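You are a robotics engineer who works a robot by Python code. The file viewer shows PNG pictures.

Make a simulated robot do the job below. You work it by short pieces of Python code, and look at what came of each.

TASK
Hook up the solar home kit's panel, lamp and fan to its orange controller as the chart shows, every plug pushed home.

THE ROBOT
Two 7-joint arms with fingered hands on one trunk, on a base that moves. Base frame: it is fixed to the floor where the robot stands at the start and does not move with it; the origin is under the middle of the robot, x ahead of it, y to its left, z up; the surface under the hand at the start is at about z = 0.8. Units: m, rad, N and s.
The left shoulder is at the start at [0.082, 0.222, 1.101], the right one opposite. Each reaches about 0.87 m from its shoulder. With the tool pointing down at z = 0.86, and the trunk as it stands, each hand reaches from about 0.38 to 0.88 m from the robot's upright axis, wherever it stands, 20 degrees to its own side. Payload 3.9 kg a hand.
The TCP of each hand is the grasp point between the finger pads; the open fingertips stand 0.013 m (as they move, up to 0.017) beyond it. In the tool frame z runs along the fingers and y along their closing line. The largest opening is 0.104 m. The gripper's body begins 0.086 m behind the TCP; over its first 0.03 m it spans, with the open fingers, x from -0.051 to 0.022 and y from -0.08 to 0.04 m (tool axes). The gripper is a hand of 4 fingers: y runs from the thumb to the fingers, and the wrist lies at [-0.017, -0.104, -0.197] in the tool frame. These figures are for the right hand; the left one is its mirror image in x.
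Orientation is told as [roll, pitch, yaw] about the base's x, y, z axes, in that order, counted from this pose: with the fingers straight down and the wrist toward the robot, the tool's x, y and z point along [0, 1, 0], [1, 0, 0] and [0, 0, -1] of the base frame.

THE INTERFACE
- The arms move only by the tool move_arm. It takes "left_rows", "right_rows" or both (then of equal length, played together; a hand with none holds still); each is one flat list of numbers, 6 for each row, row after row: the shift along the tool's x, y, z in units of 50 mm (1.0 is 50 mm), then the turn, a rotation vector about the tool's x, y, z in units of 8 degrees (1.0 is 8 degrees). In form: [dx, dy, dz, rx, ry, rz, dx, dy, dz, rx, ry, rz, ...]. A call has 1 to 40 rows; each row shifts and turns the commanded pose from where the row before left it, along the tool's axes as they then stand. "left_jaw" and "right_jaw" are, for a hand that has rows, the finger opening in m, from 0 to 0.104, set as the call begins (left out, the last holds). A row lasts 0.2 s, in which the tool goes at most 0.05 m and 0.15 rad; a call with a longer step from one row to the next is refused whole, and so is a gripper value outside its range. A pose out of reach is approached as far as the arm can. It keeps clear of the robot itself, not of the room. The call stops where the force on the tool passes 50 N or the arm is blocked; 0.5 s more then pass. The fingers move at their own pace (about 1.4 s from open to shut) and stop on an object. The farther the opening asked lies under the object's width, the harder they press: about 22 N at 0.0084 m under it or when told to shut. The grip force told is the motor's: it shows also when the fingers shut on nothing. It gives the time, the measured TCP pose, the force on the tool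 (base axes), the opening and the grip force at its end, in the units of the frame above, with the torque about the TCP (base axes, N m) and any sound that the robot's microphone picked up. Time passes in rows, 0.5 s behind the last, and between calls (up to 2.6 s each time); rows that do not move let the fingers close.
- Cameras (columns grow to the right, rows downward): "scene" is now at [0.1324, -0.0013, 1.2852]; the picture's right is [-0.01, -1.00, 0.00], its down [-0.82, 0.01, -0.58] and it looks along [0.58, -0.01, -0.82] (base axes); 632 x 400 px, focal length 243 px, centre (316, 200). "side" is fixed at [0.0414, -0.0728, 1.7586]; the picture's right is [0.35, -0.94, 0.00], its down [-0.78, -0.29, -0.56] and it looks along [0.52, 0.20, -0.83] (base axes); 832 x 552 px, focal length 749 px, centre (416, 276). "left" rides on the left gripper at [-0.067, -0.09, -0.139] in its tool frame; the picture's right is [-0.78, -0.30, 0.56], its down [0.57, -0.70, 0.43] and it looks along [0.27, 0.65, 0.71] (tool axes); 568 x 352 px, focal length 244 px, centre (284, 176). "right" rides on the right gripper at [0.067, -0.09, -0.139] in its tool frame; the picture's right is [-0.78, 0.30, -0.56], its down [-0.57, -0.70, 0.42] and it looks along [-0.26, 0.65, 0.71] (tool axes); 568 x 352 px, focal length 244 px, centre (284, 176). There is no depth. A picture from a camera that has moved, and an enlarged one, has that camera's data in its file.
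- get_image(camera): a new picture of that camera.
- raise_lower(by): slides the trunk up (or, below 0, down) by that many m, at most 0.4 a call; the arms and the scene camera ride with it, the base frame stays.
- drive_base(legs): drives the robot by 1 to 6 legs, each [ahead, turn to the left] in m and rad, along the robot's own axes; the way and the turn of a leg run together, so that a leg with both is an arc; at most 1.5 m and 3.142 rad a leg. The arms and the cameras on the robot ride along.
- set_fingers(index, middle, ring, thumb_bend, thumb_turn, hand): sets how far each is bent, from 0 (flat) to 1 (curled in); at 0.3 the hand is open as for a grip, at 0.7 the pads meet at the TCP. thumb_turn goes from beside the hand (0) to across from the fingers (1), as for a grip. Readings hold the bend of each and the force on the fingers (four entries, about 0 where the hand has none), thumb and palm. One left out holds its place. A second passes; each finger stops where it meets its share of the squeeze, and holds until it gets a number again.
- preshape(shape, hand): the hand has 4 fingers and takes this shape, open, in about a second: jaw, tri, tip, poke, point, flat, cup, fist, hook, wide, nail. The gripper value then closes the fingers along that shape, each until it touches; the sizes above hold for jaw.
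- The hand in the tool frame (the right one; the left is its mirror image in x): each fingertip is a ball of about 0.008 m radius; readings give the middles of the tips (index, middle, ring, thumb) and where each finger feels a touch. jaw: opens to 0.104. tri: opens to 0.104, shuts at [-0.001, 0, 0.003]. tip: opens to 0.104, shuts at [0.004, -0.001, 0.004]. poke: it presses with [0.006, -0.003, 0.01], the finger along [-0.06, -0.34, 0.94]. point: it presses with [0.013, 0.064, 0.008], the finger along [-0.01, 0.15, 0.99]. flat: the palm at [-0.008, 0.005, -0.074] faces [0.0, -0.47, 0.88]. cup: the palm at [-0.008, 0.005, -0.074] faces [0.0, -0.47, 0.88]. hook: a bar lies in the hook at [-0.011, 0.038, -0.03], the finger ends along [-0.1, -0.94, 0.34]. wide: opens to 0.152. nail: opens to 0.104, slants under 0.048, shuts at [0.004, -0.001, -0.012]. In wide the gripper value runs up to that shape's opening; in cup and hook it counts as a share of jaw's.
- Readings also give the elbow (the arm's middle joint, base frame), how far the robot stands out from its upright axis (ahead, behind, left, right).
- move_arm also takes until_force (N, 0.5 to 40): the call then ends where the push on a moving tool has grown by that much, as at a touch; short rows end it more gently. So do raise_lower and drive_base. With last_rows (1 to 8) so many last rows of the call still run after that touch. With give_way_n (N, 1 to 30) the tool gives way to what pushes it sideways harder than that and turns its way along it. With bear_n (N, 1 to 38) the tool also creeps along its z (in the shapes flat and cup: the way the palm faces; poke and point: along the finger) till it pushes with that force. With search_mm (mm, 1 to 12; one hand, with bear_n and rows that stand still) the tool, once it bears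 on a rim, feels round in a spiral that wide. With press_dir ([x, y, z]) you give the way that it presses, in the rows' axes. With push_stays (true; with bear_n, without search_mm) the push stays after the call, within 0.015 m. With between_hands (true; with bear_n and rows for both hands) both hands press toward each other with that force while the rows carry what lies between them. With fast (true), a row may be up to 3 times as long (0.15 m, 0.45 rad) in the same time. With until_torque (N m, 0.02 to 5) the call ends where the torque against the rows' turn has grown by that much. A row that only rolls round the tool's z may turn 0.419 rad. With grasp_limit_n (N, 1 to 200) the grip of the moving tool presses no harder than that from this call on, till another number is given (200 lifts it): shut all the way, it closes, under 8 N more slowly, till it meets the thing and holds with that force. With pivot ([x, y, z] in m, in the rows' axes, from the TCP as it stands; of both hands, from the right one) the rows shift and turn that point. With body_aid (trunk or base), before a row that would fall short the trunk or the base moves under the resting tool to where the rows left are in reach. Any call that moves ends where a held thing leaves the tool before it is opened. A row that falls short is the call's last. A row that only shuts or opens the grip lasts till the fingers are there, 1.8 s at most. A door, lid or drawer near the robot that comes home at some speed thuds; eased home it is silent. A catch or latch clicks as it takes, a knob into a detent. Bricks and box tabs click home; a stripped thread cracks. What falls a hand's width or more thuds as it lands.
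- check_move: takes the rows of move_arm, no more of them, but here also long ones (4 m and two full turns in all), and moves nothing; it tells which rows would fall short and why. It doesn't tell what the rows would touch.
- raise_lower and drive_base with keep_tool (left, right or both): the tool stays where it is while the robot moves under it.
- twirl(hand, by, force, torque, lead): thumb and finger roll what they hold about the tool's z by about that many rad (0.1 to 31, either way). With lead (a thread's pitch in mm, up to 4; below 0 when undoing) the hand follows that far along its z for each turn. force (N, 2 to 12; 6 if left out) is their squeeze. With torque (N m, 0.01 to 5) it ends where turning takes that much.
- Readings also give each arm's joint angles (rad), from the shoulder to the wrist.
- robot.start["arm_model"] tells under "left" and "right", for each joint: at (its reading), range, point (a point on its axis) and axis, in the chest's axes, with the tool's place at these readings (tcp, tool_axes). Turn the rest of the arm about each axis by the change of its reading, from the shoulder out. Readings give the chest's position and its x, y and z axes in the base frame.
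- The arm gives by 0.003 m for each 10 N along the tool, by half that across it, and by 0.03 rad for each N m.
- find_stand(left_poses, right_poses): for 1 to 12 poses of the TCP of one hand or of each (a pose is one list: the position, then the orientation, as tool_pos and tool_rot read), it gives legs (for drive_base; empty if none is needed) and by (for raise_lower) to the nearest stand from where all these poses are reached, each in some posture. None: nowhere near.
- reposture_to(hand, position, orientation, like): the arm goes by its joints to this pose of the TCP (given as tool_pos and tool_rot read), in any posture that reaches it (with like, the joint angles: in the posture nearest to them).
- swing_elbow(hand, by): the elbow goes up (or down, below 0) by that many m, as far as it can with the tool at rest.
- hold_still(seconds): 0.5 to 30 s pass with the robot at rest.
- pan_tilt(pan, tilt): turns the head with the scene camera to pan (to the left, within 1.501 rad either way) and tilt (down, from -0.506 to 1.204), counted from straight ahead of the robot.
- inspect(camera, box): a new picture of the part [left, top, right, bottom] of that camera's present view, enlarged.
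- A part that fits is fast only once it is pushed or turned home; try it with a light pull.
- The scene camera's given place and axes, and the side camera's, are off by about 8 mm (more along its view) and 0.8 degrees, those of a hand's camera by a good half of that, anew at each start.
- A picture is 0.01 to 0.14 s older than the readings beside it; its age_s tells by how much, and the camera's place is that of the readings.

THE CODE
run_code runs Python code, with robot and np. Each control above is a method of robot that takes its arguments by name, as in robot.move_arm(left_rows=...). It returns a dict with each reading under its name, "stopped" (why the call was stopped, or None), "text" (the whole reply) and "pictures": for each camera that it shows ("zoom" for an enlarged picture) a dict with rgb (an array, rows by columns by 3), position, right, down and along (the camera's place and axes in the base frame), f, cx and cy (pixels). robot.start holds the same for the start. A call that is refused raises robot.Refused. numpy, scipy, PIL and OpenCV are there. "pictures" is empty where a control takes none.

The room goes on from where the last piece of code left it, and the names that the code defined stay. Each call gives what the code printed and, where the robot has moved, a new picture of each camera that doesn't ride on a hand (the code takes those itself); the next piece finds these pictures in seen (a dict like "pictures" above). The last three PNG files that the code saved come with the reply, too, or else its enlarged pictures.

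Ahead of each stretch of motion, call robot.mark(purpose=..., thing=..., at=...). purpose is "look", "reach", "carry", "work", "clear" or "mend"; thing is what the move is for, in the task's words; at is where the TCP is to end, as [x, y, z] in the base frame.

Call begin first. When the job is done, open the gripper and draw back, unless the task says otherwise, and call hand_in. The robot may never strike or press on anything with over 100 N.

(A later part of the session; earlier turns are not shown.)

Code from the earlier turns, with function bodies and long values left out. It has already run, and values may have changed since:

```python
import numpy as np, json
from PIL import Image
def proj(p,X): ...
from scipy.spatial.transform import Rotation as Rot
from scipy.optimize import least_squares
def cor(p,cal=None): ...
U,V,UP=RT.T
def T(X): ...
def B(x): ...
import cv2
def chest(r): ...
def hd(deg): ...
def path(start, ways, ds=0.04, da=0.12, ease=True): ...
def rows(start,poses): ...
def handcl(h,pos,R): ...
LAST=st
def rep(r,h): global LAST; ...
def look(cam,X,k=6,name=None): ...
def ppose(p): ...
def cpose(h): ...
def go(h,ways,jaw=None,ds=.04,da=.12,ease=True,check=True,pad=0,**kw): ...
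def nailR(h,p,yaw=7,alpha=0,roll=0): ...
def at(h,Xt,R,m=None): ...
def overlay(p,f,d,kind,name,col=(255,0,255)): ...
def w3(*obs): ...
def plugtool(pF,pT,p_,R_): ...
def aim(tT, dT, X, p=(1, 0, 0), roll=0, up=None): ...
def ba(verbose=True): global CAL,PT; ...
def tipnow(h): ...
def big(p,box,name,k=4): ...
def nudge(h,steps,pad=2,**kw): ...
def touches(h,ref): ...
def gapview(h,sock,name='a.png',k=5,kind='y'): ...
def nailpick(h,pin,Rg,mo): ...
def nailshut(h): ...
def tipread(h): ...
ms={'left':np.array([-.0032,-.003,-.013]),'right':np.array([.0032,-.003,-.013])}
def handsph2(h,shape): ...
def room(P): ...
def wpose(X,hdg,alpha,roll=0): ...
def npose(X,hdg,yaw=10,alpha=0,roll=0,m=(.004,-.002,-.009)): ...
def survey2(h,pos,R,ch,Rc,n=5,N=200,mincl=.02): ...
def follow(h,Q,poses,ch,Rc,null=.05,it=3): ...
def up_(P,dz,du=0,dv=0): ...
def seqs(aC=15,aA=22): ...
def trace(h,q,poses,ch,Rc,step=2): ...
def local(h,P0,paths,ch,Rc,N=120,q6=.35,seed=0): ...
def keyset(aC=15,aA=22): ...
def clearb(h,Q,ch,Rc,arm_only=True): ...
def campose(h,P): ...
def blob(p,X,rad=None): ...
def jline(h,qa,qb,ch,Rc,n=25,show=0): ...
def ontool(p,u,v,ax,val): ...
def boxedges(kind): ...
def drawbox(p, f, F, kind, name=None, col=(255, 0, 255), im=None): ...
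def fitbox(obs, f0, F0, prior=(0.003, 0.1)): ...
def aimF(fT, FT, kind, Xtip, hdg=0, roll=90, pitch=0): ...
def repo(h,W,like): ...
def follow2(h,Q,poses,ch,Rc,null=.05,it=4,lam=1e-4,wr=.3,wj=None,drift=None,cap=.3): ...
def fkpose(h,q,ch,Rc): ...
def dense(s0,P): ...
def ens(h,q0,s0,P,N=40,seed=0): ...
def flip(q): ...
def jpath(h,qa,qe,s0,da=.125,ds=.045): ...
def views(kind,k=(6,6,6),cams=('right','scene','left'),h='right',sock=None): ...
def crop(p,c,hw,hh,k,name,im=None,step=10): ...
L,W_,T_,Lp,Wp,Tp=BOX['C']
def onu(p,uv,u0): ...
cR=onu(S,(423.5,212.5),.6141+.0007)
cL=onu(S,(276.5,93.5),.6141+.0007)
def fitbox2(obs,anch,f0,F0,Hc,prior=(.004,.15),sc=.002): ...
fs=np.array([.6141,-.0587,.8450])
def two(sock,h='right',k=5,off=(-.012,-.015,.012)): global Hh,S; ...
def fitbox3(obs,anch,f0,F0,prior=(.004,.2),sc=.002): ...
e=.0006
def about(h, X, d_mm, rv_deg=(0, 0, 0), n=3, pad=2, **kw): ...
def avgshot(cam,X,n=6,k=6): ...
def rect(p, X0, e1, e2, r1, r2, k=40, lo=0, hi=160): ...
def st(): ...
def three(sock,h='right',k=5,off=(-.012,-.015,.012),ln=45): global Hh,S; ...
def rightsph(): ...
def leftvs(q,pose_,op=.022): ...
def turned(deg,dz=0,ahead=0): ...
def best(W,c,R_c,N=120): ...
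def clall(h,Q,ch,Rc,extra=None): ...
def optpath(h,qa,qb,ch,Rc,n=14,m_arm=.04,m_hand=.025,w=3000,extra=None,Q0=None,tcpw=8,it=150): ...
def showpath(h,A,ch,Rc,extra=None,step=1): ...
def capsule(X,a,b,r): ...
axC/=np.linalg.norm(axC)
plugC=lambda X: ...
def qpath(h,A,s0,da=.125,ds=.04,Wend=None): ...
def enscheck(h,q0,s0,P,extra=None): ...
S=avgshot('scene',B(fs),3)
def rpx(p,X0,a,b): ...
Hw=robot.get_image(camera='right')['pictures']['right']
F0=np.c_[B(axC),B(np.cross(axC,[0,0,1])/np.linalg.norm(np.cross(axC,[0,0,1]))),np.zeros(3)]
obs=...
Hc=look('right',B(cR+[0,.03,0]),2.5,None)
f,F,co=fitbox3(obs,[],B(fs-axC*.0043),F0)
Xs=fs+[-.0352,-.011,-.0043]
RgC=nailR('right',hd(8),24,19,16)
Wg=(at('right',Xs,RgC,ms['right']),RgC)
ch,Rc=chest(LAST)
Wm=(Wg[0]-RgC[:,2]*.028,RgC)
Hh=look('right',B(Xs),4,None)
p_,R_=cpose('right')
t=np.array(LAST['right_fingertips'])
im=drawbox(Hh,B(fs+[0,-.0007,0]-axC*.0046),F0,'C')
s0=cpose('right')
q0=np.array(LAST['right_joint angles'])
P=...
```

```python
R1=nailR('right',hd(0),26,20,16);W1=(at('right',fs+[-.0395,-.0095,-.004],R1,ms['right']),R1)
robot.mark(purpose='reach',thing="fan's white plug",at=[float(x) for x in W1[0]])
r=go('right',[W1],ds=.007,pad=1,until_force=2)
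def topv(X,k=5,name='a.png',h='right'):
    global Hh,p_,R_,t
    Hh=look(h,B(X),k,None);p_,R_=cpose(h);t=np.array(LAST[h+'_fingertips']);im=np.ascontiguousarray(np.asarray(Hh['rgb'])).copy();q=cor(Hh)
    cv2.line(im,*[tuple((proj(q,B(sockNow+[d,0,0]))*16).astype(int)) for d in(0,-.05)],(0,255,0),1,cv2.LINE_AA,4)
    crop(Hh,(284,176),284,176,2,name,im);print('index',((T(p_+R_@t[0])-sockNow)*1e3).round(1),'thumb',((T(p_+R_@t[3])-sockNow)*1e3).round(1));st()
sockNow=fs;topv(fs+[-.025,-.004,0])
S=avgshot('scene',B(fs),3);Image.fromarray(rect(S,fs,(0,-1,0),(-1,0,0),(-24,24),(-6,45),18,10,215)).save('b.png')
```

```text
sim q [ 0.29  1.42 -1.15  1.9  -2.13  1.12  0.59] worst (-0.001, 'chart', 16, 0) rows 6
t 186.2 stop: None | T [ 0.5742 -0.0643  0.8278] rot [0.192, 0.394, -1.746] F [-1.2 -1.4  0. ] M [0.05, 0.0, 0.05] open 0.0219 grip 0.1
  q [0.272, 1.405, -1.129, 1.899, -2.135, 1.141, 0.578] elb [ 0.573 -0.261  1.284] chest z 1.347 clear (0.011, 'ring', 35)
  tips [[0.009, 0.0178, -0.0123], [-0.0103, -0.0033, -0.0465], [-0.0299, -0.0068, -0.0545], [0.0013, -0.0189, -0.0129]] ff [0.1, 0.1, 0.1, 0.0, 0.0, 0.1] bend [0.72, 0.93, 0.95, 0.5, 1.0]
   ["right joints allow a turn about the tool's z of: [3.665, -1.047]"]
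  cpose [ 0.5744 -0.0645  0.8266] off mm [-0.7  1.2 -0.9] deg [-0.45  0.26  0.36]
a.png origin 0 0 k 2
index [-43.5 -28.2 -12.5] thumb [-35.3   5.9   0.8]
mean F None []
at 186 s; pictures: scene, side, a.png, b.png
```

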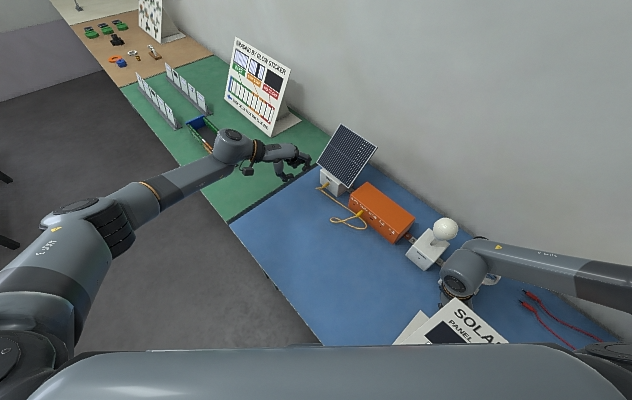

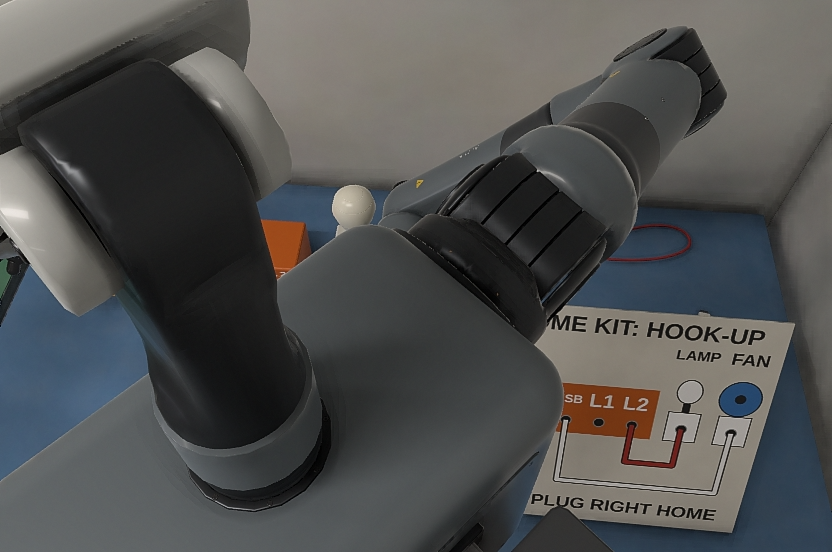

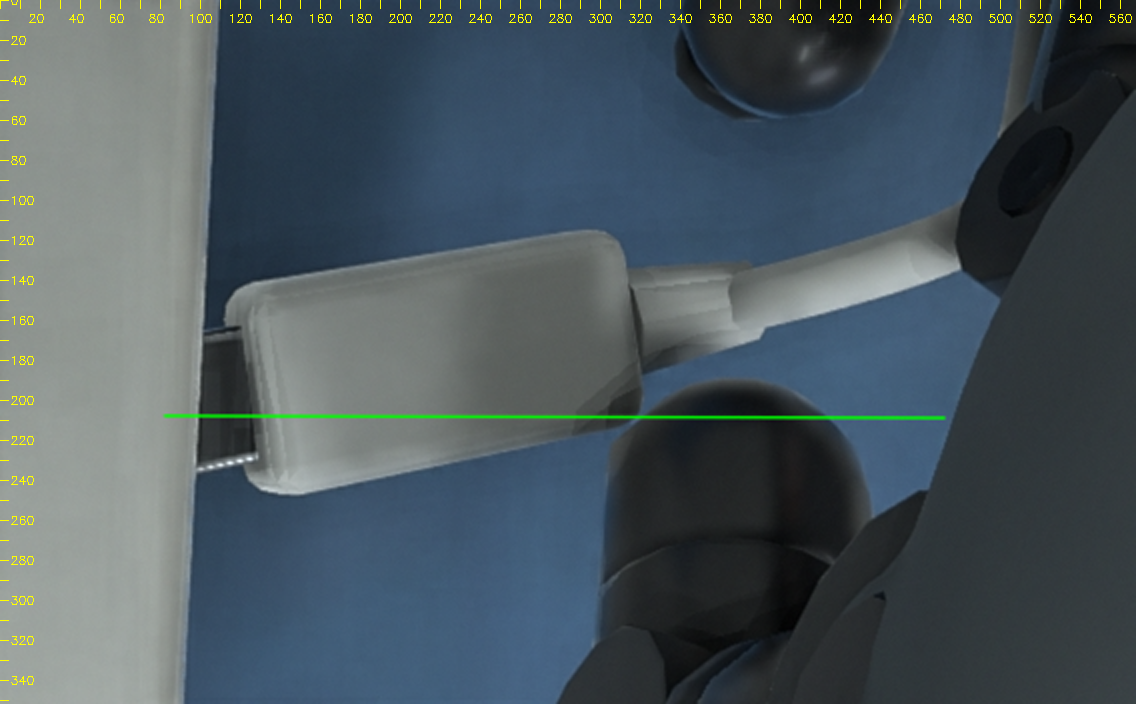

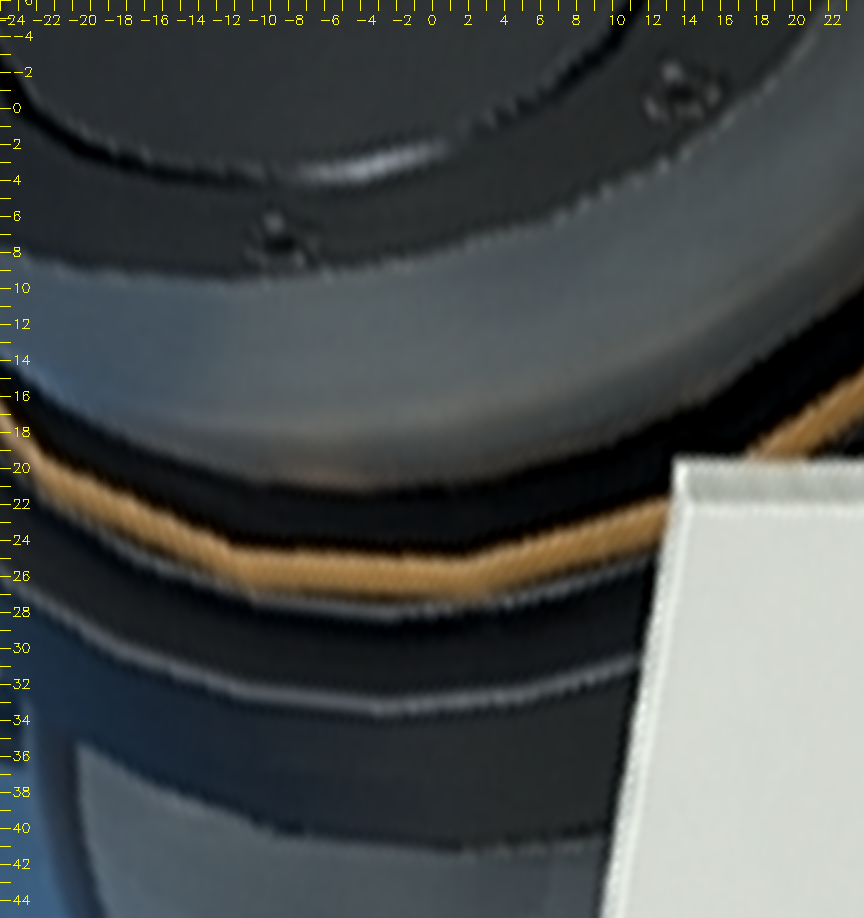

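```python
r=nudge('right',[(.3,2.5,.4),(.6,5.5,.8),(1,8.5,1.3),(1.2,10.5,1.6)],pad=1)
r=robot.move_arm(right_rows=[0.]*6,right_jaw=0.,grasp_limit_n=4);rep(r,'right')
topv(fs+[-.025,0,0])
```

```text
t 187.3 stop: None | T [ 0.5755 -0.0551  0.8297] rot [0.192, 0.394, -1.744] F [-1.6 -0.4  0.2] M [0.01, -0.07, 0.0] open 0.0218 grip 0.1
  q [0.288, 1.386, -1.124, 1.887, -2.131, 1.162, 0.576] elb [ 0.575 -0.255  1.279] chest z 1.3479 clear (0.012, 'ring', 35)
  tips [[0.009, 0.0178, -0.0123], [-0.011, -0.004, -0.046], [-0.0299, -0.0068, -0.0545], [0.0013, -0.0189, -0.0129]] ff [0.0, 0.0, 0.0, 0.0, 0.0, 0.1] bend [0.72, 0.93, 0.95, 0.5, 1.0]
   ["right joints allow a turn about the tool's z of: [3.665, -1.745]"]
  moved mm [1.4 9.4 1.8]
t 189.1 stop: None | T [ 0.5759 -0.0552  0.8294] rot [0.192, 0.394, -1.746] F [0.  0.1 0.2] M [0.02, -0.02, 0.04] open 0.0039 grip 2.9
  q [0.288, 1.386, -1.124, 1.887, -2.129, 1.162, 0.574] elb [ 0.575 -0.255  1.279] chest z 1.3479 clear (0.012, 'ring', 35)
  tips [[0.0073, 0.0058, -0.0122], [-0.0113, -0.0034, -0.0498], [-0.0302, -0.0068, -0.0598], [0.0006, -0.016, -0.0131]] ff [3.3, 0.1, 0.0, 0.0, 3.0, 0.0] bend [0.76, 0.96, 0.98, 0.5, 1.0]
   ["right joints allow a turn about the tool's z of: [3.665, -1.745]"]
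a.png origin 0 0 k 2
index [-38.4  -7.2  -6.1] thumb [-35.6  14.    1.9]
mean F [-0.93 -0.24  0.05] ['right_touch: [[0.0095, -0.0003, -0.0057], -, -, [0.0052, -0.0131, -0.004]]']
at 189 s; pictures: scene, side, a.png
```

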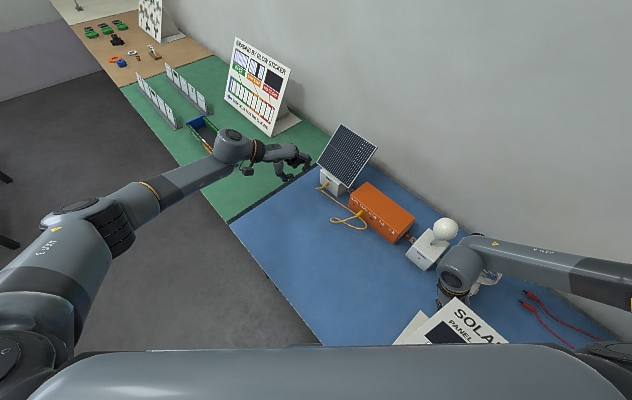

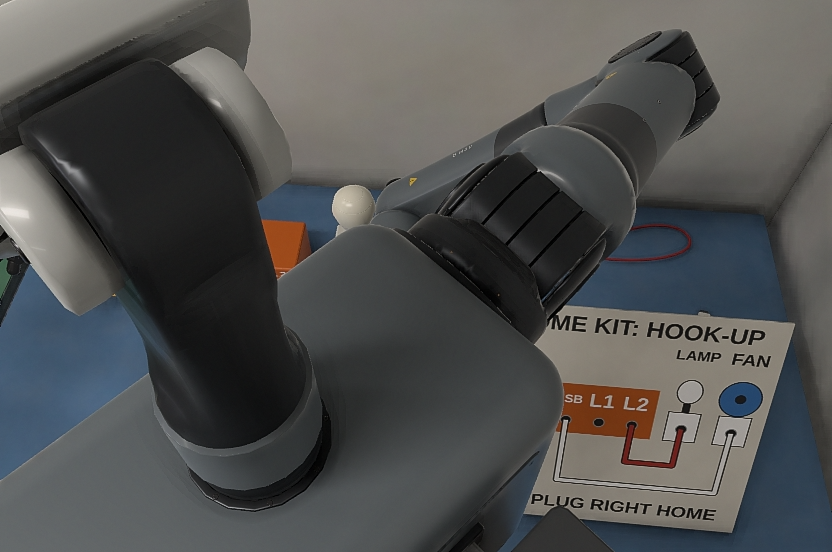

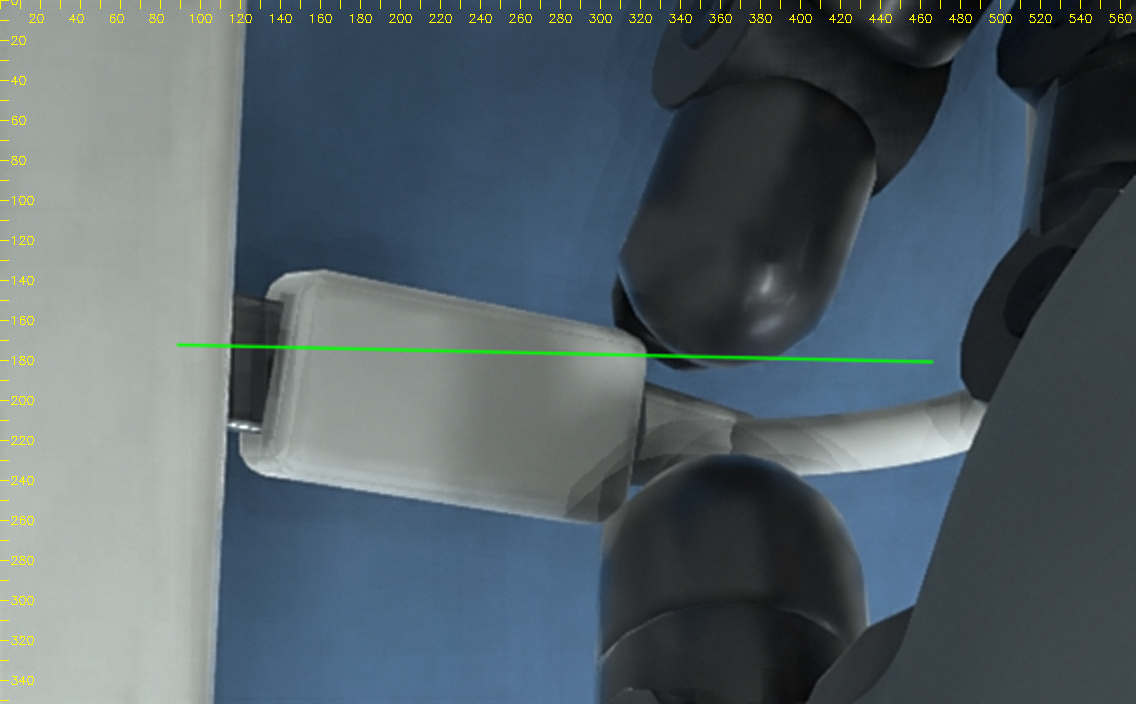

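```python
def fitpinned(obs,sock,gap0,hdg0,pitch0,anch=(),sc=.0015):
    def mk(x):
        a=np.array([np.cos(x[1])*np.cos(x[2]),np.sin(x[1])*np.cos(x[2]),np.sin(x[2])]);w=np.cross(a,[0,0,1]);w/=np.linalg.norm(w);F=np.c_[B(a),B(w),B(np.cross(a,w))]
        F=Rot.from_rotvec(F[:,0]*x[3]).as_matrix()@F;return B(sock)-F[:,0]*x[0],F
    def res(x):
        f,F=mk(x);r=[]
        for p,X,u,v in obs: r+=list((proj(cor(p),f+F@np.array(X)-(x[4:7] if p['cam']!='scene' else 0))-[u,v])/2)
        for p,X,u,v in anch: r+=list((proj(cor(p),X-x[4:7])-[u,v])/3)
        return np.r_[r,x[3]/.06,x[4:7]/sc]
    s=least_squares(res,[gap0,np.radians(hdg0),np.radians(pitch0),0,0,0,0],x_scale=[.001,.05,.05,.05,.001,.001,.001]);sd=np.sqrt(np.diag(np.linalg.inv(s.jac.T@s.jac)))
    print('res',res(s.x).round(1));print('gap %.1f+-%.1f hdg %.1f+-%.1f pitch %.1f+-%.1f roll %.1f cam'%(s.x[0]*1e3,sd[0]*1e3,np.degrees(s.x[1]),np.degrees(sd[1]),np.degrees(s.x[2]),np.degrees(sd[2]),np.degrees(s.x[3])),(T(s.x[4:7])*1e3).round(1));return (*mk(s.x),s.x[4:7])
obs=[(Hh,(0,W_/2,-T_/2),151,131.5),(Hh,(0,-W_/2,-T_/2),136,236),(Hh,(-L,W_/2,-T_/2),326,168),(Hh,(-L,-W_/2,-T_/2),313,264),(Hh,(0,W_/2,T_/2),135,134),(Hh,(0,-W_/2,T_/2),117,231)]
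f,F,co=fitpinned(obs,fs,.0045,-8,8)
for c in ([0.0095,-0.0003,-0.0057],[0.0052,-0.0131,-0.004],t[0],t[3]): print('in plug frame',(F.T@(p_+co+R_@np.array(c)-f)*1e3).round(1),'table',((T(p_+R_@np.array(c))-fs)*1e3).round(1))
crop(Hh,(284,176),284,176,2,'a.png',drawbox(Hh,f-co,F,'C'))
Lf=look('left',B(fs),6,None);crop(Lf,(470,230),98,80,5,'b.png',drawbox(Lf,f,F,'C'))
```

```text
res [ 1.2  0.8 -0.8 -1.   0.6 -0.  -0.  -0.7 -0.3  0.5 -0.6  0.4 -0.2  0.  -0.2 -0. ]
gap 6.2+-1.6 hdg -8.0+-0.6 pitch 13.9+-1.4 roll -0.7 cam [-0.  -0.3 -0.1]
in plug frame [-26.5   6.3   1.6] table [-31.9  -1.5  -9.3]
in plug frame [-25.6  -7.   -1. ] table [-29.8  11.6  -6.7]
in plug frame [-31.3  12.8  -2.7] table [-38.4  -7.2  -6.1]
in plug frame [-29.5  -8.5 -10.8] table [-35.6  14.    1.9]
a.png origin 0 0 k 2
b.png origin 372 150 k 5
at 189 s; pictures: a.png, b.png
```

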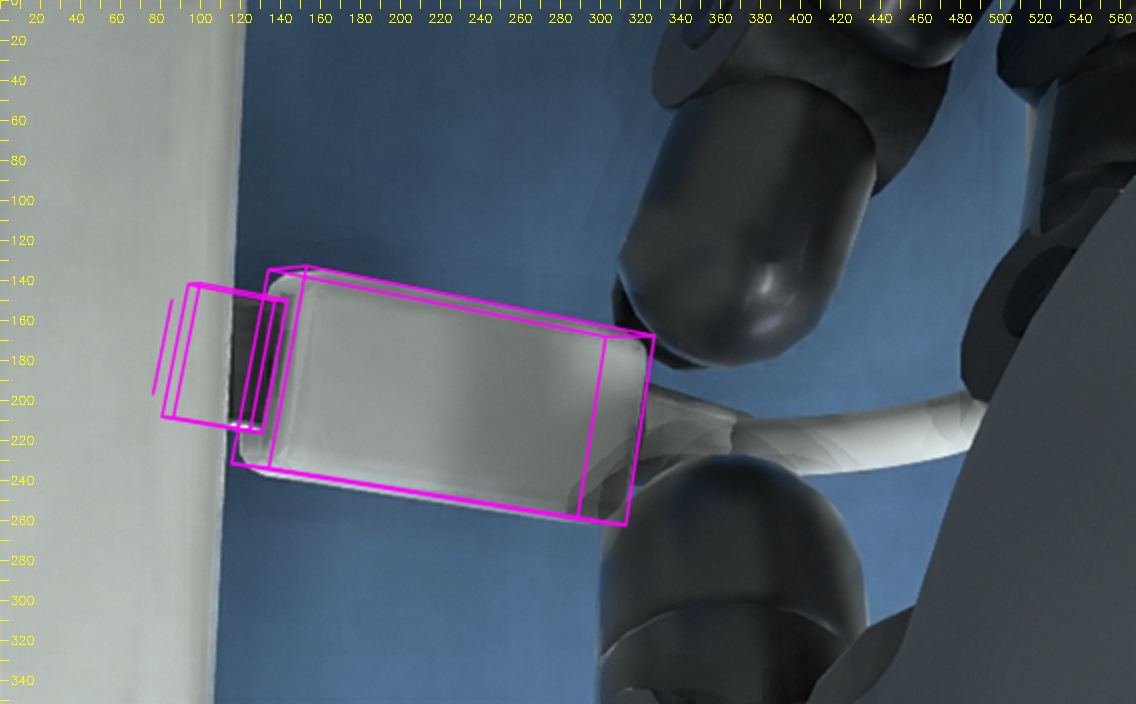

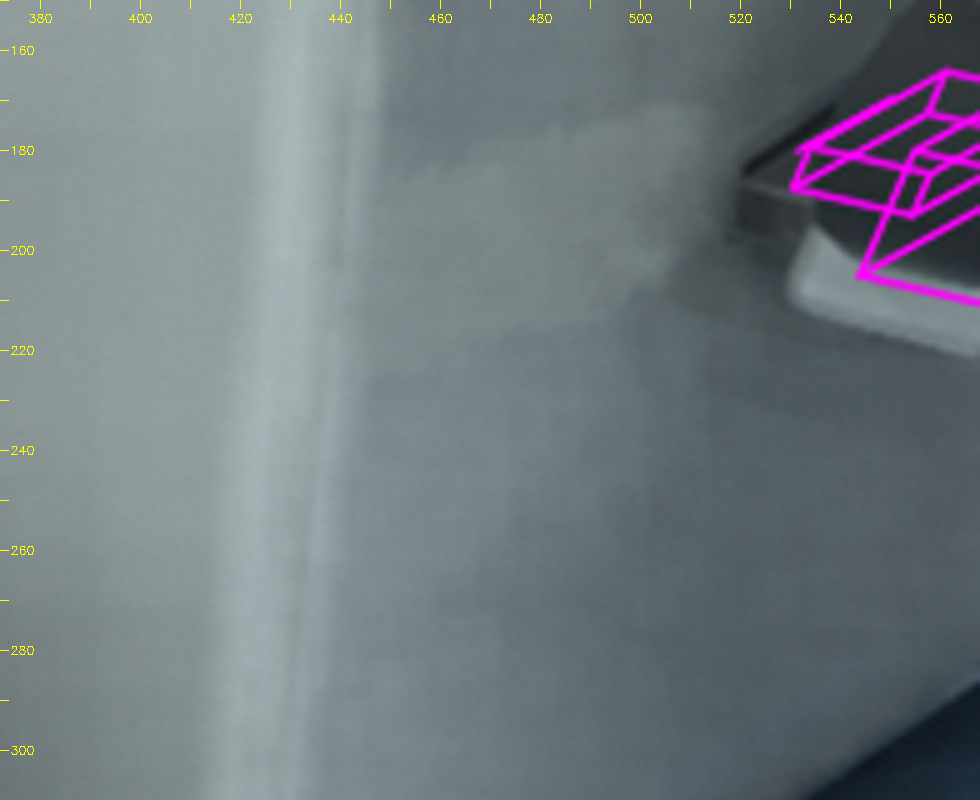

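```python
X=p_+R_@np.array([.007,-.006,-.006]);ch,Rc=chest(LAST)
Q=Rot.from_rotvec(U*np.radians(-6)).as_matrix();W=(X+B([-.003,-.004,-.004])+Q@(p_-X),Q@R_)
Qq,err,cl,who,mg,spd,H=follow('right',np.array([LAST['right_joint angles']]),[W,(W[0]+B([0,0,.009]),W[1]),(W[0]+B([.009,0,.009]),W[1])],ch,Rc);print([(h_[1].round(3),h_[2]) for h_ in H],handcl('right',*W))
assert cl[0]>.008
r=robot.move_arm(right_rows=rows((p_,R_),path((p_,R_),[W],.003,.04,False))+[0.]*6,right_jaw=.013);rep(r,'right')
topv(fs+[-.025,0,0])
```

```text
[(array([0.017]), ['bulb']), (array([0.023]), ['bulb']), (array([0.019]), ['bulb'])] [('ring', 0.012), ('fan', 0.02), ('table', 0.026)]
t 190.4 stop: None | T [ 0.5738 -0.0589  0.8264] rot [0.235, 0.304, -1.736] F [-0.   0.9  0.2] M [0.0, 0.02, 0.0] open 0.0136 grip 0.1
  q [0.323, 1.321, -1.143, 1.841, -2.133, 1.286, 0.583] elb [ 0.578 -0.243  1.265] chest z 1.3479 clear (0.012, 'ring', 35)
  tips [[0.0079, 0.0132, -0.0114], [-0.0111, -0.0042, -0.0466], [-0.0303, -0.0064, -0.0542], [0.0, -0.0162, -0.0126]] ff [0.0, 0.0, 0.1, 0.0, 0.1, 0.0] bend [0.73, 0.93, 0.95, 0.5, 1.0]
   ["right joints allow a turn about the tool's z of: [3.665, -1.92]"]
a.png origin 0 0 k 2
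index [-43.5 -15.7 -10.3] thumb [-38.5  13.2  -2.1]
mean F None []
at 190 s; pictures: scene, side, a.png
```

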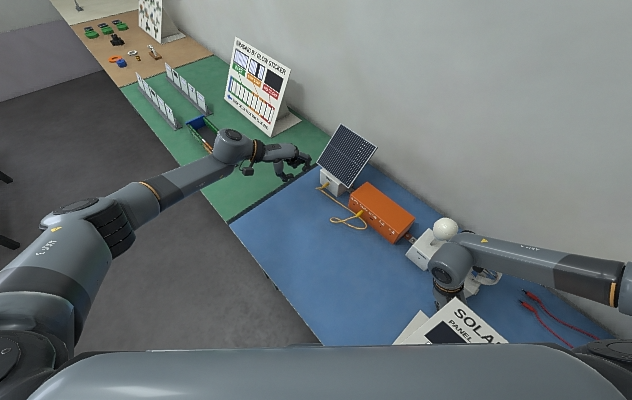

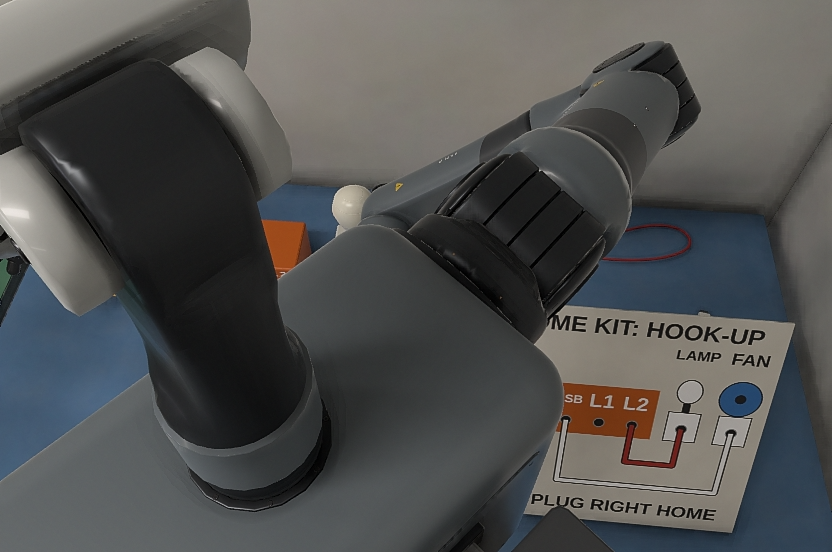

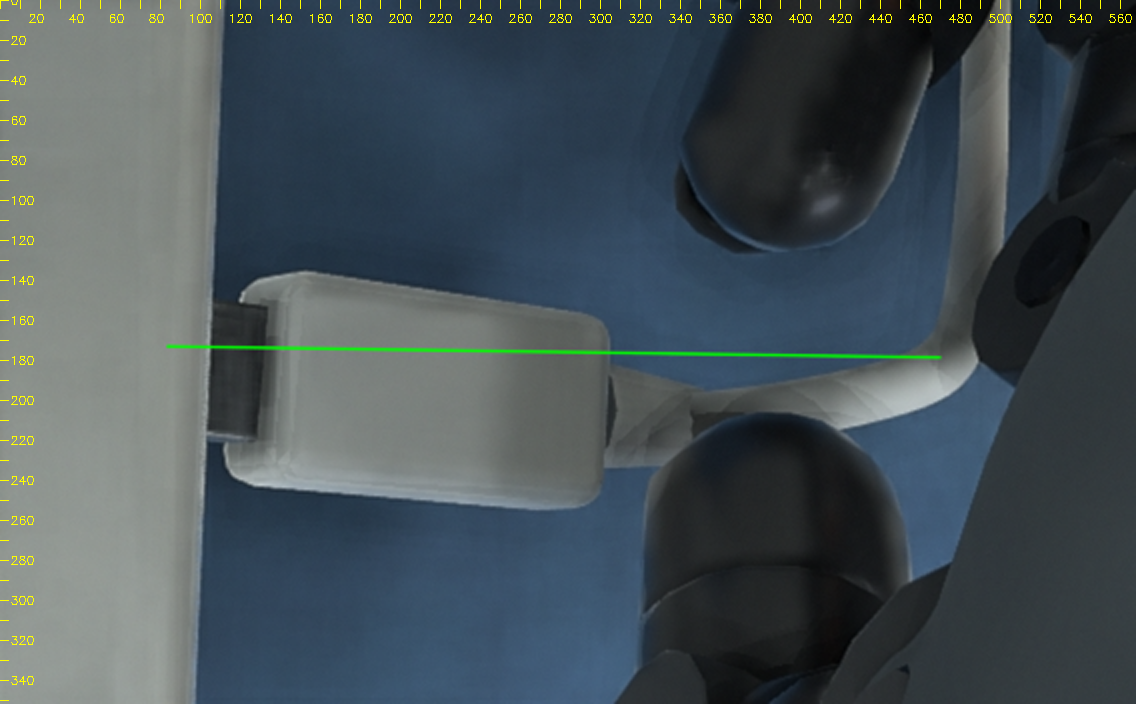

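```python
obs=[(Hh,(0,W_/2,-T_/2),149,133),(Hh,(0,-W_/2,-T_/2),142,245),(Hh,(-L,W_/2,-T_/2),307,158),(Hh,(-L,-W_/2,-T_/2),301,257),(Hh,(0,W_/2,T_/2),120,141),(Hh,(0,-W_/2,T_/2),111,242)]
f,F,co=fitpinned(obs,fs,.0045,-5,18)
for c in (t[0],t[3],t[0]+[.0022,-.0061,.0065],t[3]+[.0046,.0029,.0091]): print('in plug frame',(F.T@(p_+co+R_@np.array(c)-f)*1e3).round(1),'table',((T(p_+R_@np.array(c))-fs)*1e3).round(1))
print('sleeve',(T(f-F[:,0]*.029)-fs)*1e3)
crop(Hh,(284,176),284,176,2,'a.png',drawbox(Hh,f-co,F,'C'))
Lf=look('left',B(fs),6,None);crop(Lf,(470,230),98,80,5,'b.png')
crop(look('right',B(fs+[-.05,-.02,0]),2,None),(284,176),284,176,2,'c.png');
```

```text
res [ 0.6  1.8 -0.4 -2.1 -0.1  1.1  0.6 -1.2 -0.3  0.2 -0.5  0.1 -0.8  0.7 -0.9 -0.9]
gap 5.8+-1.6 hdg -1.8+-0.6 pitch 27.1+-1.1 roll -2.8 cam [ 0.7 -1.7 -1.4]
in plug frame [-37.2  19.1  -7.9] table [-43.5 -15.7 -10.3]
in plug frame [-29.8  -9.7 -14.7] table [-38.5  13.2  -2.1]
in plug frame [-33.2  13.3  -1.9] table [-37.  -10.4 -14. ]
in plug frame [-28.4  -7.1  -4.5] table [-32.7  10.  -10.4]
sleeve [-30.9738   0.9595 -15.8243]
a.png origin 0 0 k 2
b.png origin 372 150 k 5
c.png origin 0 0 k 2
at 190 s; pictures: a.png, b.png, c.png
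```

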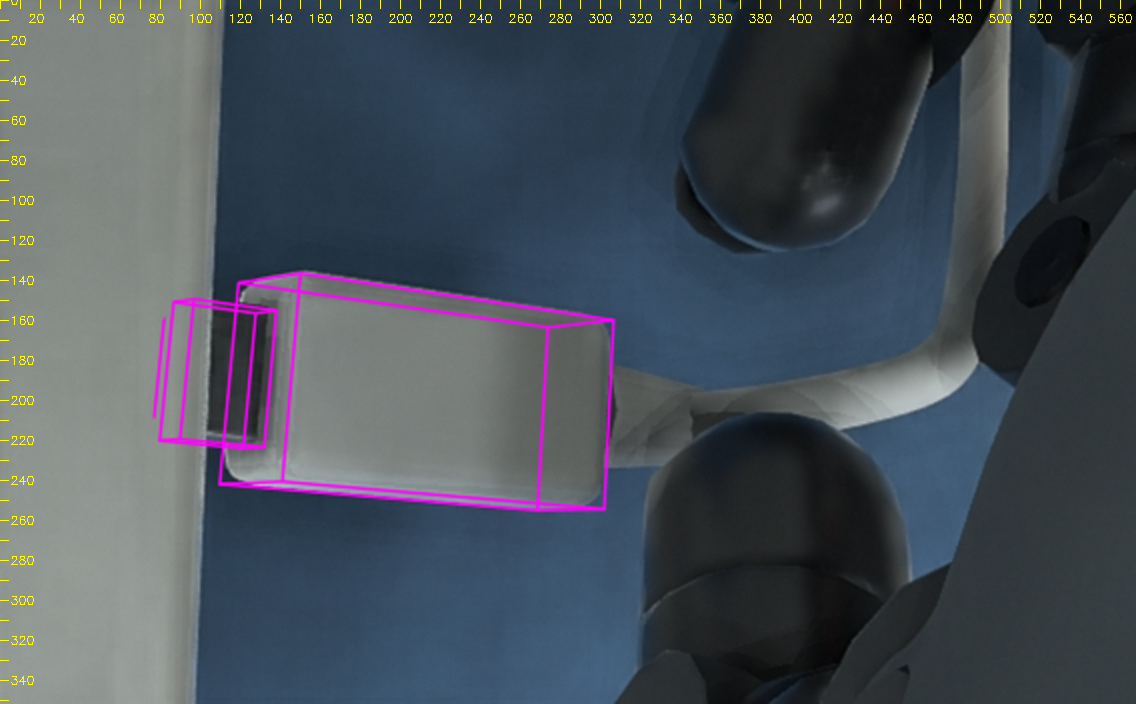

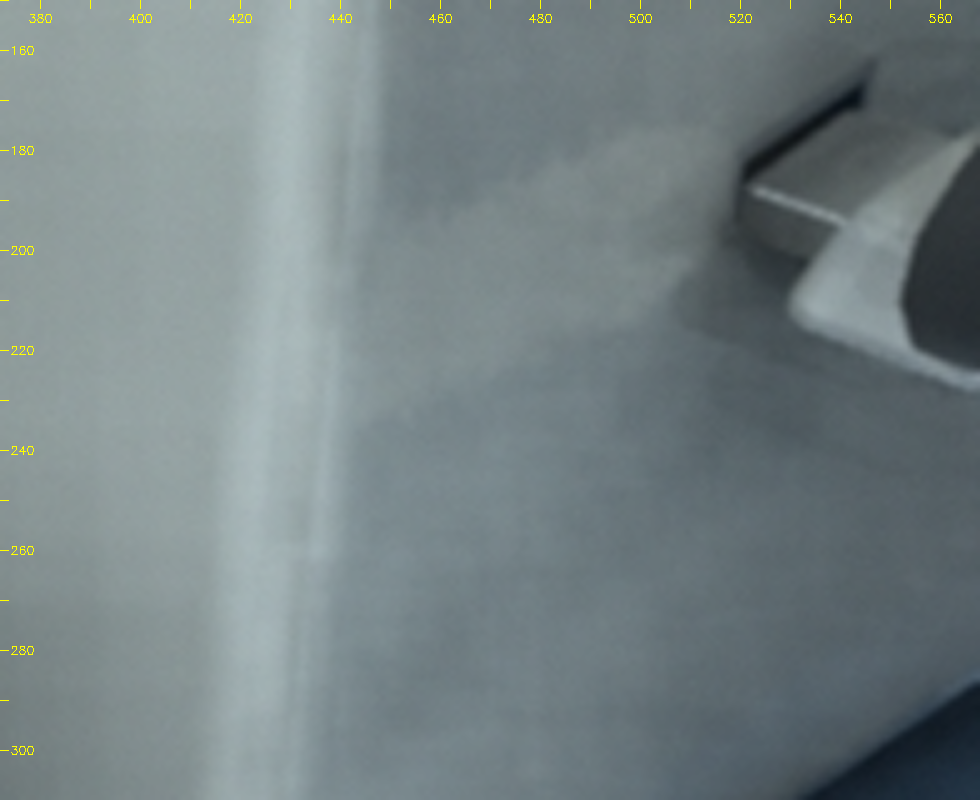

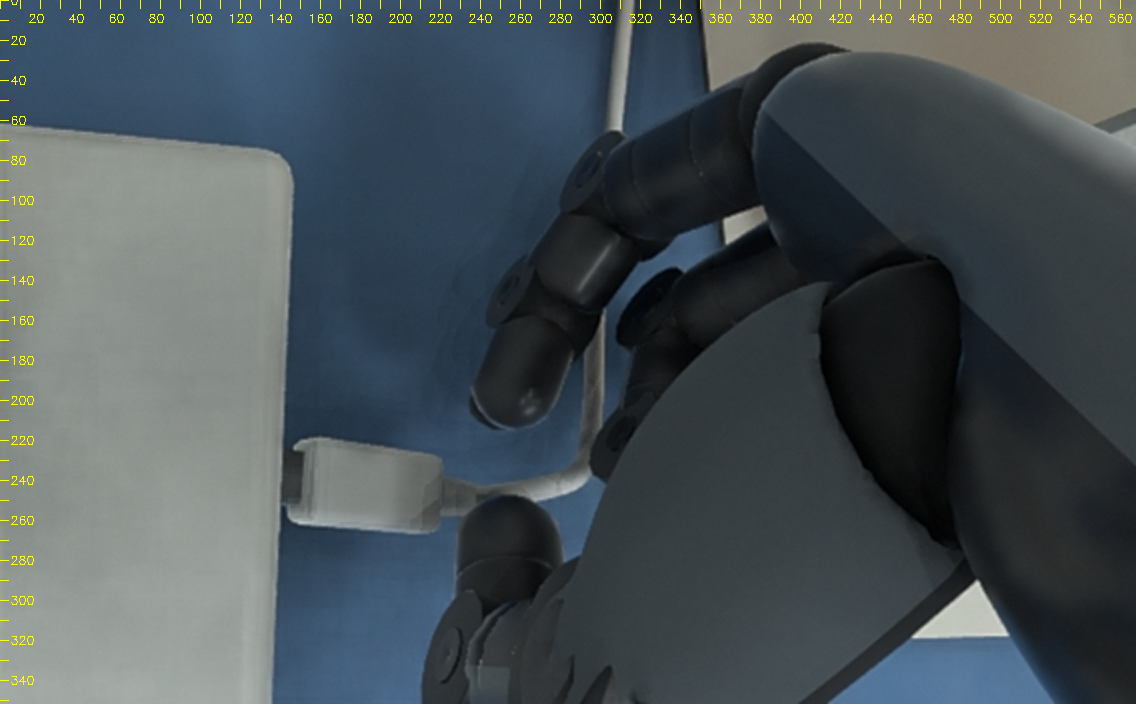

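```python
r=nudge('right',[(.5,1,-2),(1.5,2.2,-4.3),(2.8,2.4,-6.6)],pad=1)
r=robot.move_arm(right_rows=[0.]*6,right_jaw=0.,grasp_limit_n=5);rep(r,'right')
topv(fs+[-.025,0,-.008])
Lf=look('left',B(fs),6,None);crop(Lf,(470,230),98,80,5,'b.png');
```

```text
t 191.3 stop: None | T [ 0.5767 -0.0565  0.8186] rot [0.233, 0.304, -1.736] F [-0.3  0.4  1.1] M [0.02, 0.0, 0.02] open 0.0134 grip 0.1
  q [0.325, 1.302, -1.147, 1.813, -2.136, 1.279, 0.574] elb [ 0.578 -0.243  1.257] chest z 1.3479 clear (0.006, 'ring', 35)
  tips [[0.0079, 0.0132, -0.0114], [-0.0111, -0.0042, -0.0466], [-0.0303, -0.0064, -0.0542], [0.0001, -0.0145, -0.0127]] ff [0.1, 0.0, 0.0, 0.1, 0.1, 0.1] bend [0.73, 0.93, 0.95, 0.5, 1.0]
   ["right joints allow a turn about the tool's z of: [3.665, -1.92]"]
  moved mm [ 2.   0.5 -6.4]
t 192.4 stop: None | T [ 0.5769 -0.0566  0.8188] rot [0.235, 0.304, -1.736] F [-0.5  0.3  0.4] M [0.0, -0.01, 0.0] open 0.0002 grip 5.0
  q [0.325, 1.304, -1.145, 1.813, -2.136, 1.279, 0.572] elb [ 0.578 -0.244  1.26 ] chest z 1.3479 clear (0.006, 'ring', 35)
  tips [[0.0069, 0.0033, -0.013], [-0.0104, -0.0039, -0.0483], [-0.0293, -0.0074, -0.0563], [0.0012, -0.0077, -0.0144]] ff [0.1, 0.1, 0.0, 0.0, 0.1, 0.0] bend [0.77, 0.94, 0.96, 0.53, 1.0]
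   ["right joints allow a turn about the tool's z of: [3.665, -1.92]"]
a.png origin 0 0 k 2
index [-38.5  -6.4 -12.4] thumb [-39.3   5.6  -9.1]
mean F [-0.22  0.19 -0.03] []
b.png origin 372 150 k 5
at 192 s; pictures: scene, side, a.png, b.png
```

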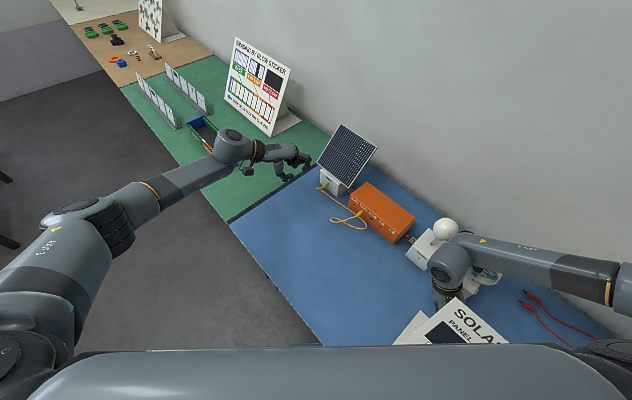

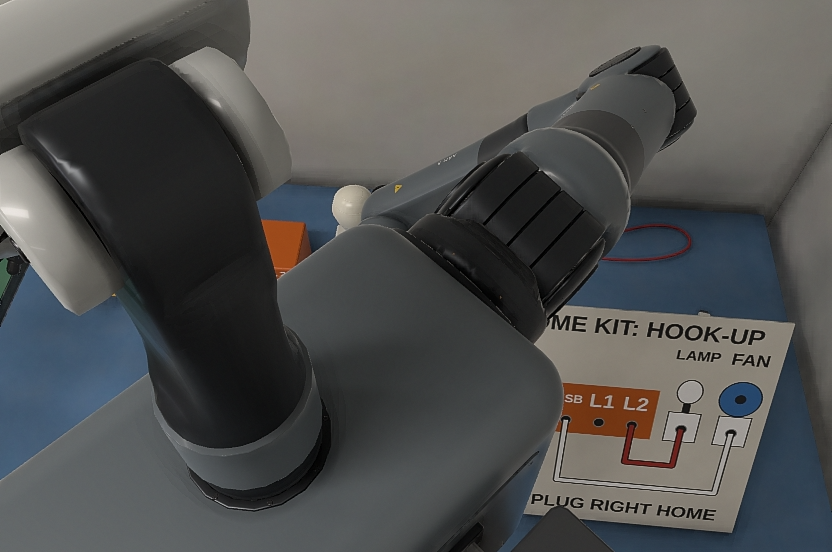

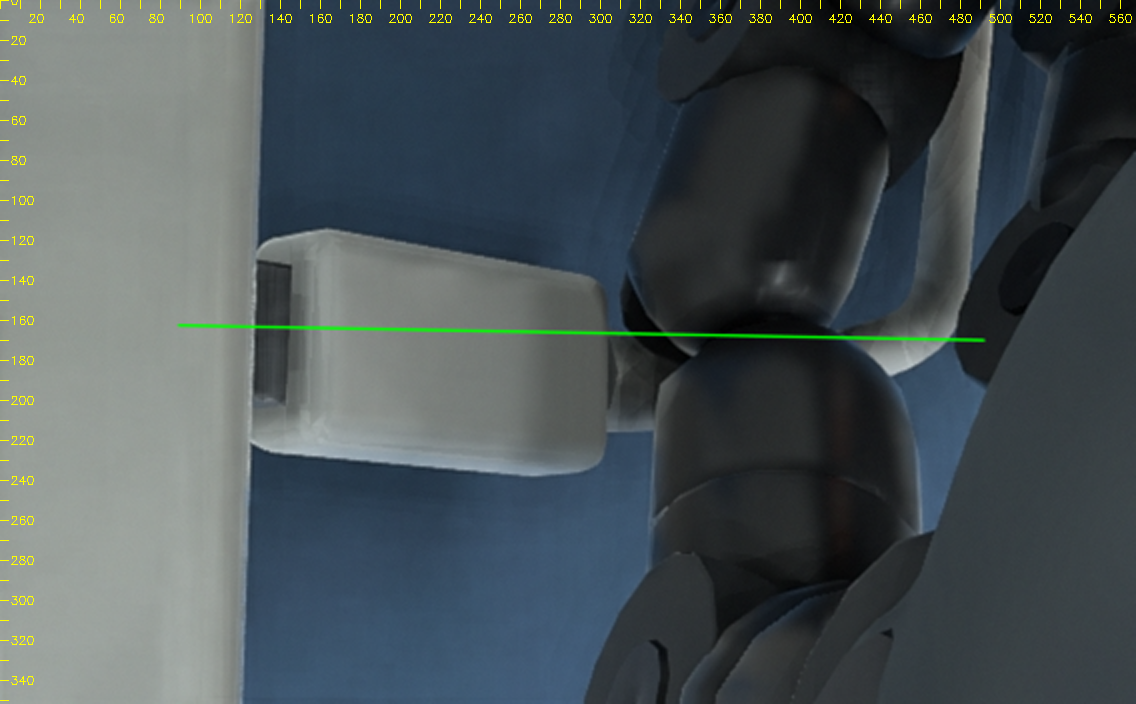

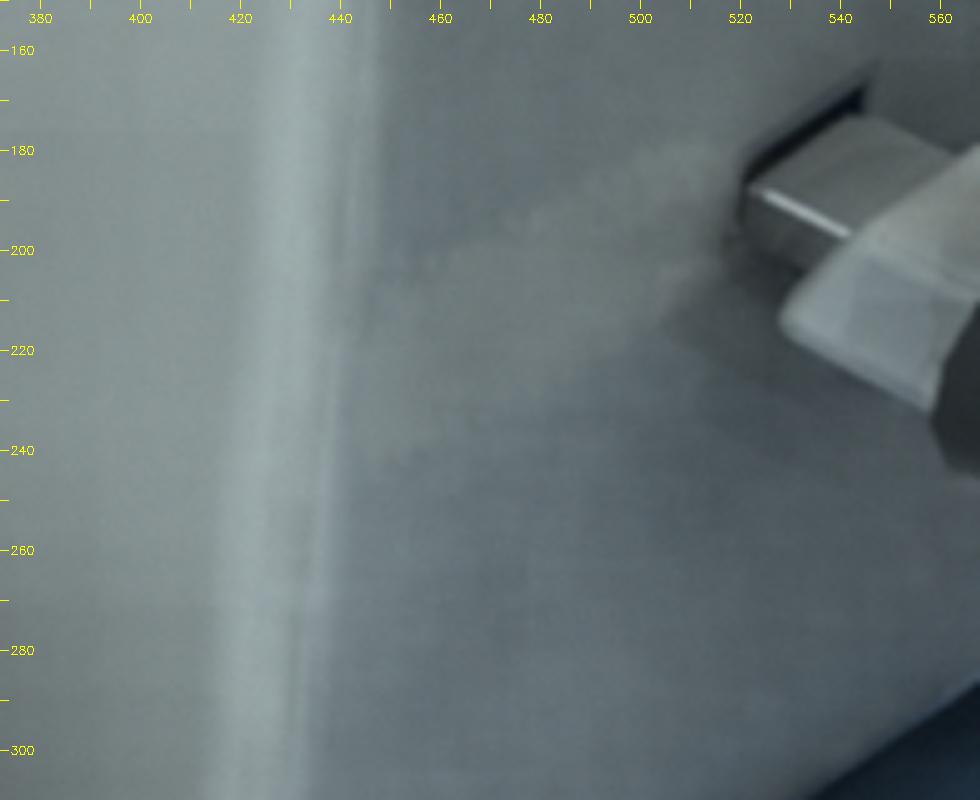

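```python
obs=[(Hh,(0,W_/2,-T_/2),166,112),(Hh,(0,-W_/2,-T_/2),159,227),(Hh,(-L,W_/2,-T_/2),305,139),(Hh,(-L,-W_/2,-T_/2),302,240),(Hh,(0,W_/2,T_/2),126,121),(Hh,(0,-W_/2,T_/2),122,223)]
Hc=look('right',B(cR+[0,.03,0]),2.5,None);crop(Hc,(284,176),284,176,2,'c.png');print(proj(cor(Hc),B(cR)),proj(cor(Hc),B(cL)))
f,F,co=fitpinned(obs,fs,.0055,-3,33)
for c in (t[0],t[3]): print('in plug frame',(F.T@(p_+co+R_@np.array(c)-f)*1e3).round(1),'table',((T(p_+R_@np.array(c))-fs)*1e3).round(1))
Xg=T(f-F[:,0]*.0315-F[:,2]*.002-co);print('target',(Xg-fs)*1e3)
crop(Hh,(284,176),284,176,2,'a.png',drawbox(Hh,f-co,F,'C'))
ch,Rc=chest(LAST);q0=np.array(LAST['right_joint angles']);mN=np.array([.004,-.004,-.013])
for roll in(4,10,16):
  for alpha in(22,27,32):
    for yaw in(20,26):
        R=nailR('right',hd(0),yaw,alpha,roll);Ws=[(at('right',X_,R,mN),R) for X_ in(Xg,fs+[-.036,0,.002],fs+[-.030,0,.002])]
        Qq,err,cl,who,mg,spd,H=follow('right',q0[None],[Ws[0]]+Ws,ch,Rc);print(roll,alpha,yaw,[(round(float(h_[1][0]),3),h_[2][0]) for h_ in H[1:]],handcl('right',*Ws[0])[:2],handcl('right',*Ws[2])[0])
```

```text
c.png origin 0 0 k 2
[290.4082  30.3413] [275.4324 429.2255]
res [ 0.2  1.7  0.4 -2.2  0.2  1.3  0.3 -1.5  0.2 -0.1 -1.5  0.9 -0.8  0.7 -0.1 -0.9]
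gap 6.9+-1.8 hdg -0.3+-0.7 pitch 35.3+-0.9 roll -2.8 cam [ 0.9 -0.4 -1.3]
in plug frame [-31.7   7.5 -10.2] table [-38.5  -6.4 -12.4]
in plug frame [-30.4  -4.3 -14. ] table [-39.3   5.6  -9.1]
target [-33.3912   0.6705 -19.2689]
a.png origin 0 0 k 2
4 22 20 [(-0.001, 'bulb'), (0.012, 'bulb'), (0.008, 'bulb')] [('table', 0.016), ('ring', 0.016)] ('fan', 0.016)
4 22 26 [(-0.006, 'bulb'), (0.008, 'bulb'), (0.005, 'bulb')] [('ring', 0.008), ('table', 0.015)] ('fan', 0.012)
4 27 20 [(0.01, 'bulb'), (0.021, 'bulb'), (0.017, 'bulb')] [('table', 0.016), ('foot', 0.019)] ('fan', 0.017)
4 27 26 [(0.004, 'bulb'), (0.016, 'bulb'), (0.012, 'bulb')] [('table', 0.014), ('fan', 0.017)] ('fan', 0.014)
4 32 20 [(0.023, 'bulb'), (0.022, 'chart'), (0.025, 'chart')] [('table', 0.014), ('foot', 0.016)] ('fan', 0.018)
4 32 26 [(0.016, 'bulb'), (0.023, 'chart'), (0.022, 'bulb')] [('table', 0.014), ('foot', 0.016)] ('fan', 0.015)
10 22 20 [(0.011, 'bulb'), (0.018, 'chart'), (0.021, 'bulb')] [('ring', 0.011), ('table', 0.013)] ('fan', 0.016)
10 22 26 [(0.009, 'bulb'), (0.022, 'chart'), (0.02, 'bulb')] [('ring', 0.004), ('table', 0.012)] ('fan', 0.012)
10 27 20 [(0.019, 'bulb'), (0.01, 'chart'), (0.014, 'chart')] [('table', 0.013), ('foot', 0.019)] ('fan', 0.017)
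10 27 26 [(0.015, 'bulb'), (0.013, 'chart'), (0.017, 'chart')] [('table', 0.011), ('fan', 0.017)] ('fan', 0.014)
10 32 20 [(0.014, 'chart'), (0.005, 'chart'), (0.008, 'chart')] [('table', 0.012), ('foot', 0.016)] ('fan', 0.018)
10 32 26 [(0.016, 'chart'), (0.006, 'chart'), (0.01, 'chart')] [('table', 0.01), ('foot', 0.016)] ('fan', 0.015)
16 22 20 [(0.017, 'chart'), (0.004, 'chart'), (0.009, 'chart')] [('ring', 0.009), ('table', 0.01)] ('fan', 0.016)
16 22 26 [(0.018, 'ring'), (0.011, 'chart'), (0.016, 'chart')] [('ring', 0.002), ('table', 0.009)] ('fan', 0.013)
16 27 20 [(0.007, 'chart'), (-0.005, 'chart'), (0.0, 'chart')] [('table', 0.009), ('foot', 0.018)] ('fan', 0.017)
16 27 26 [(0.012, 'chart'), (-0.0, 'chart'), (0.004, 'chart')] [('table', 0.008), ('ring', 0.016)] ('fan', 0.014)
16 32 20 [(-0.0, 'chart'), (-0.011, 'chart'), (-0.007, 'chart')] [('table', 0.009), ('foot', 0.015)] ('fan', 0.018)
16 32 26 [(0.003, 'chart'), (-0.009, 'chart'), (-0.004, 'chart')] [('table', 0.007), ('foot', 0.016)] ('fan', 0.015)
at 192 s; pictures: c.png, a.png
```

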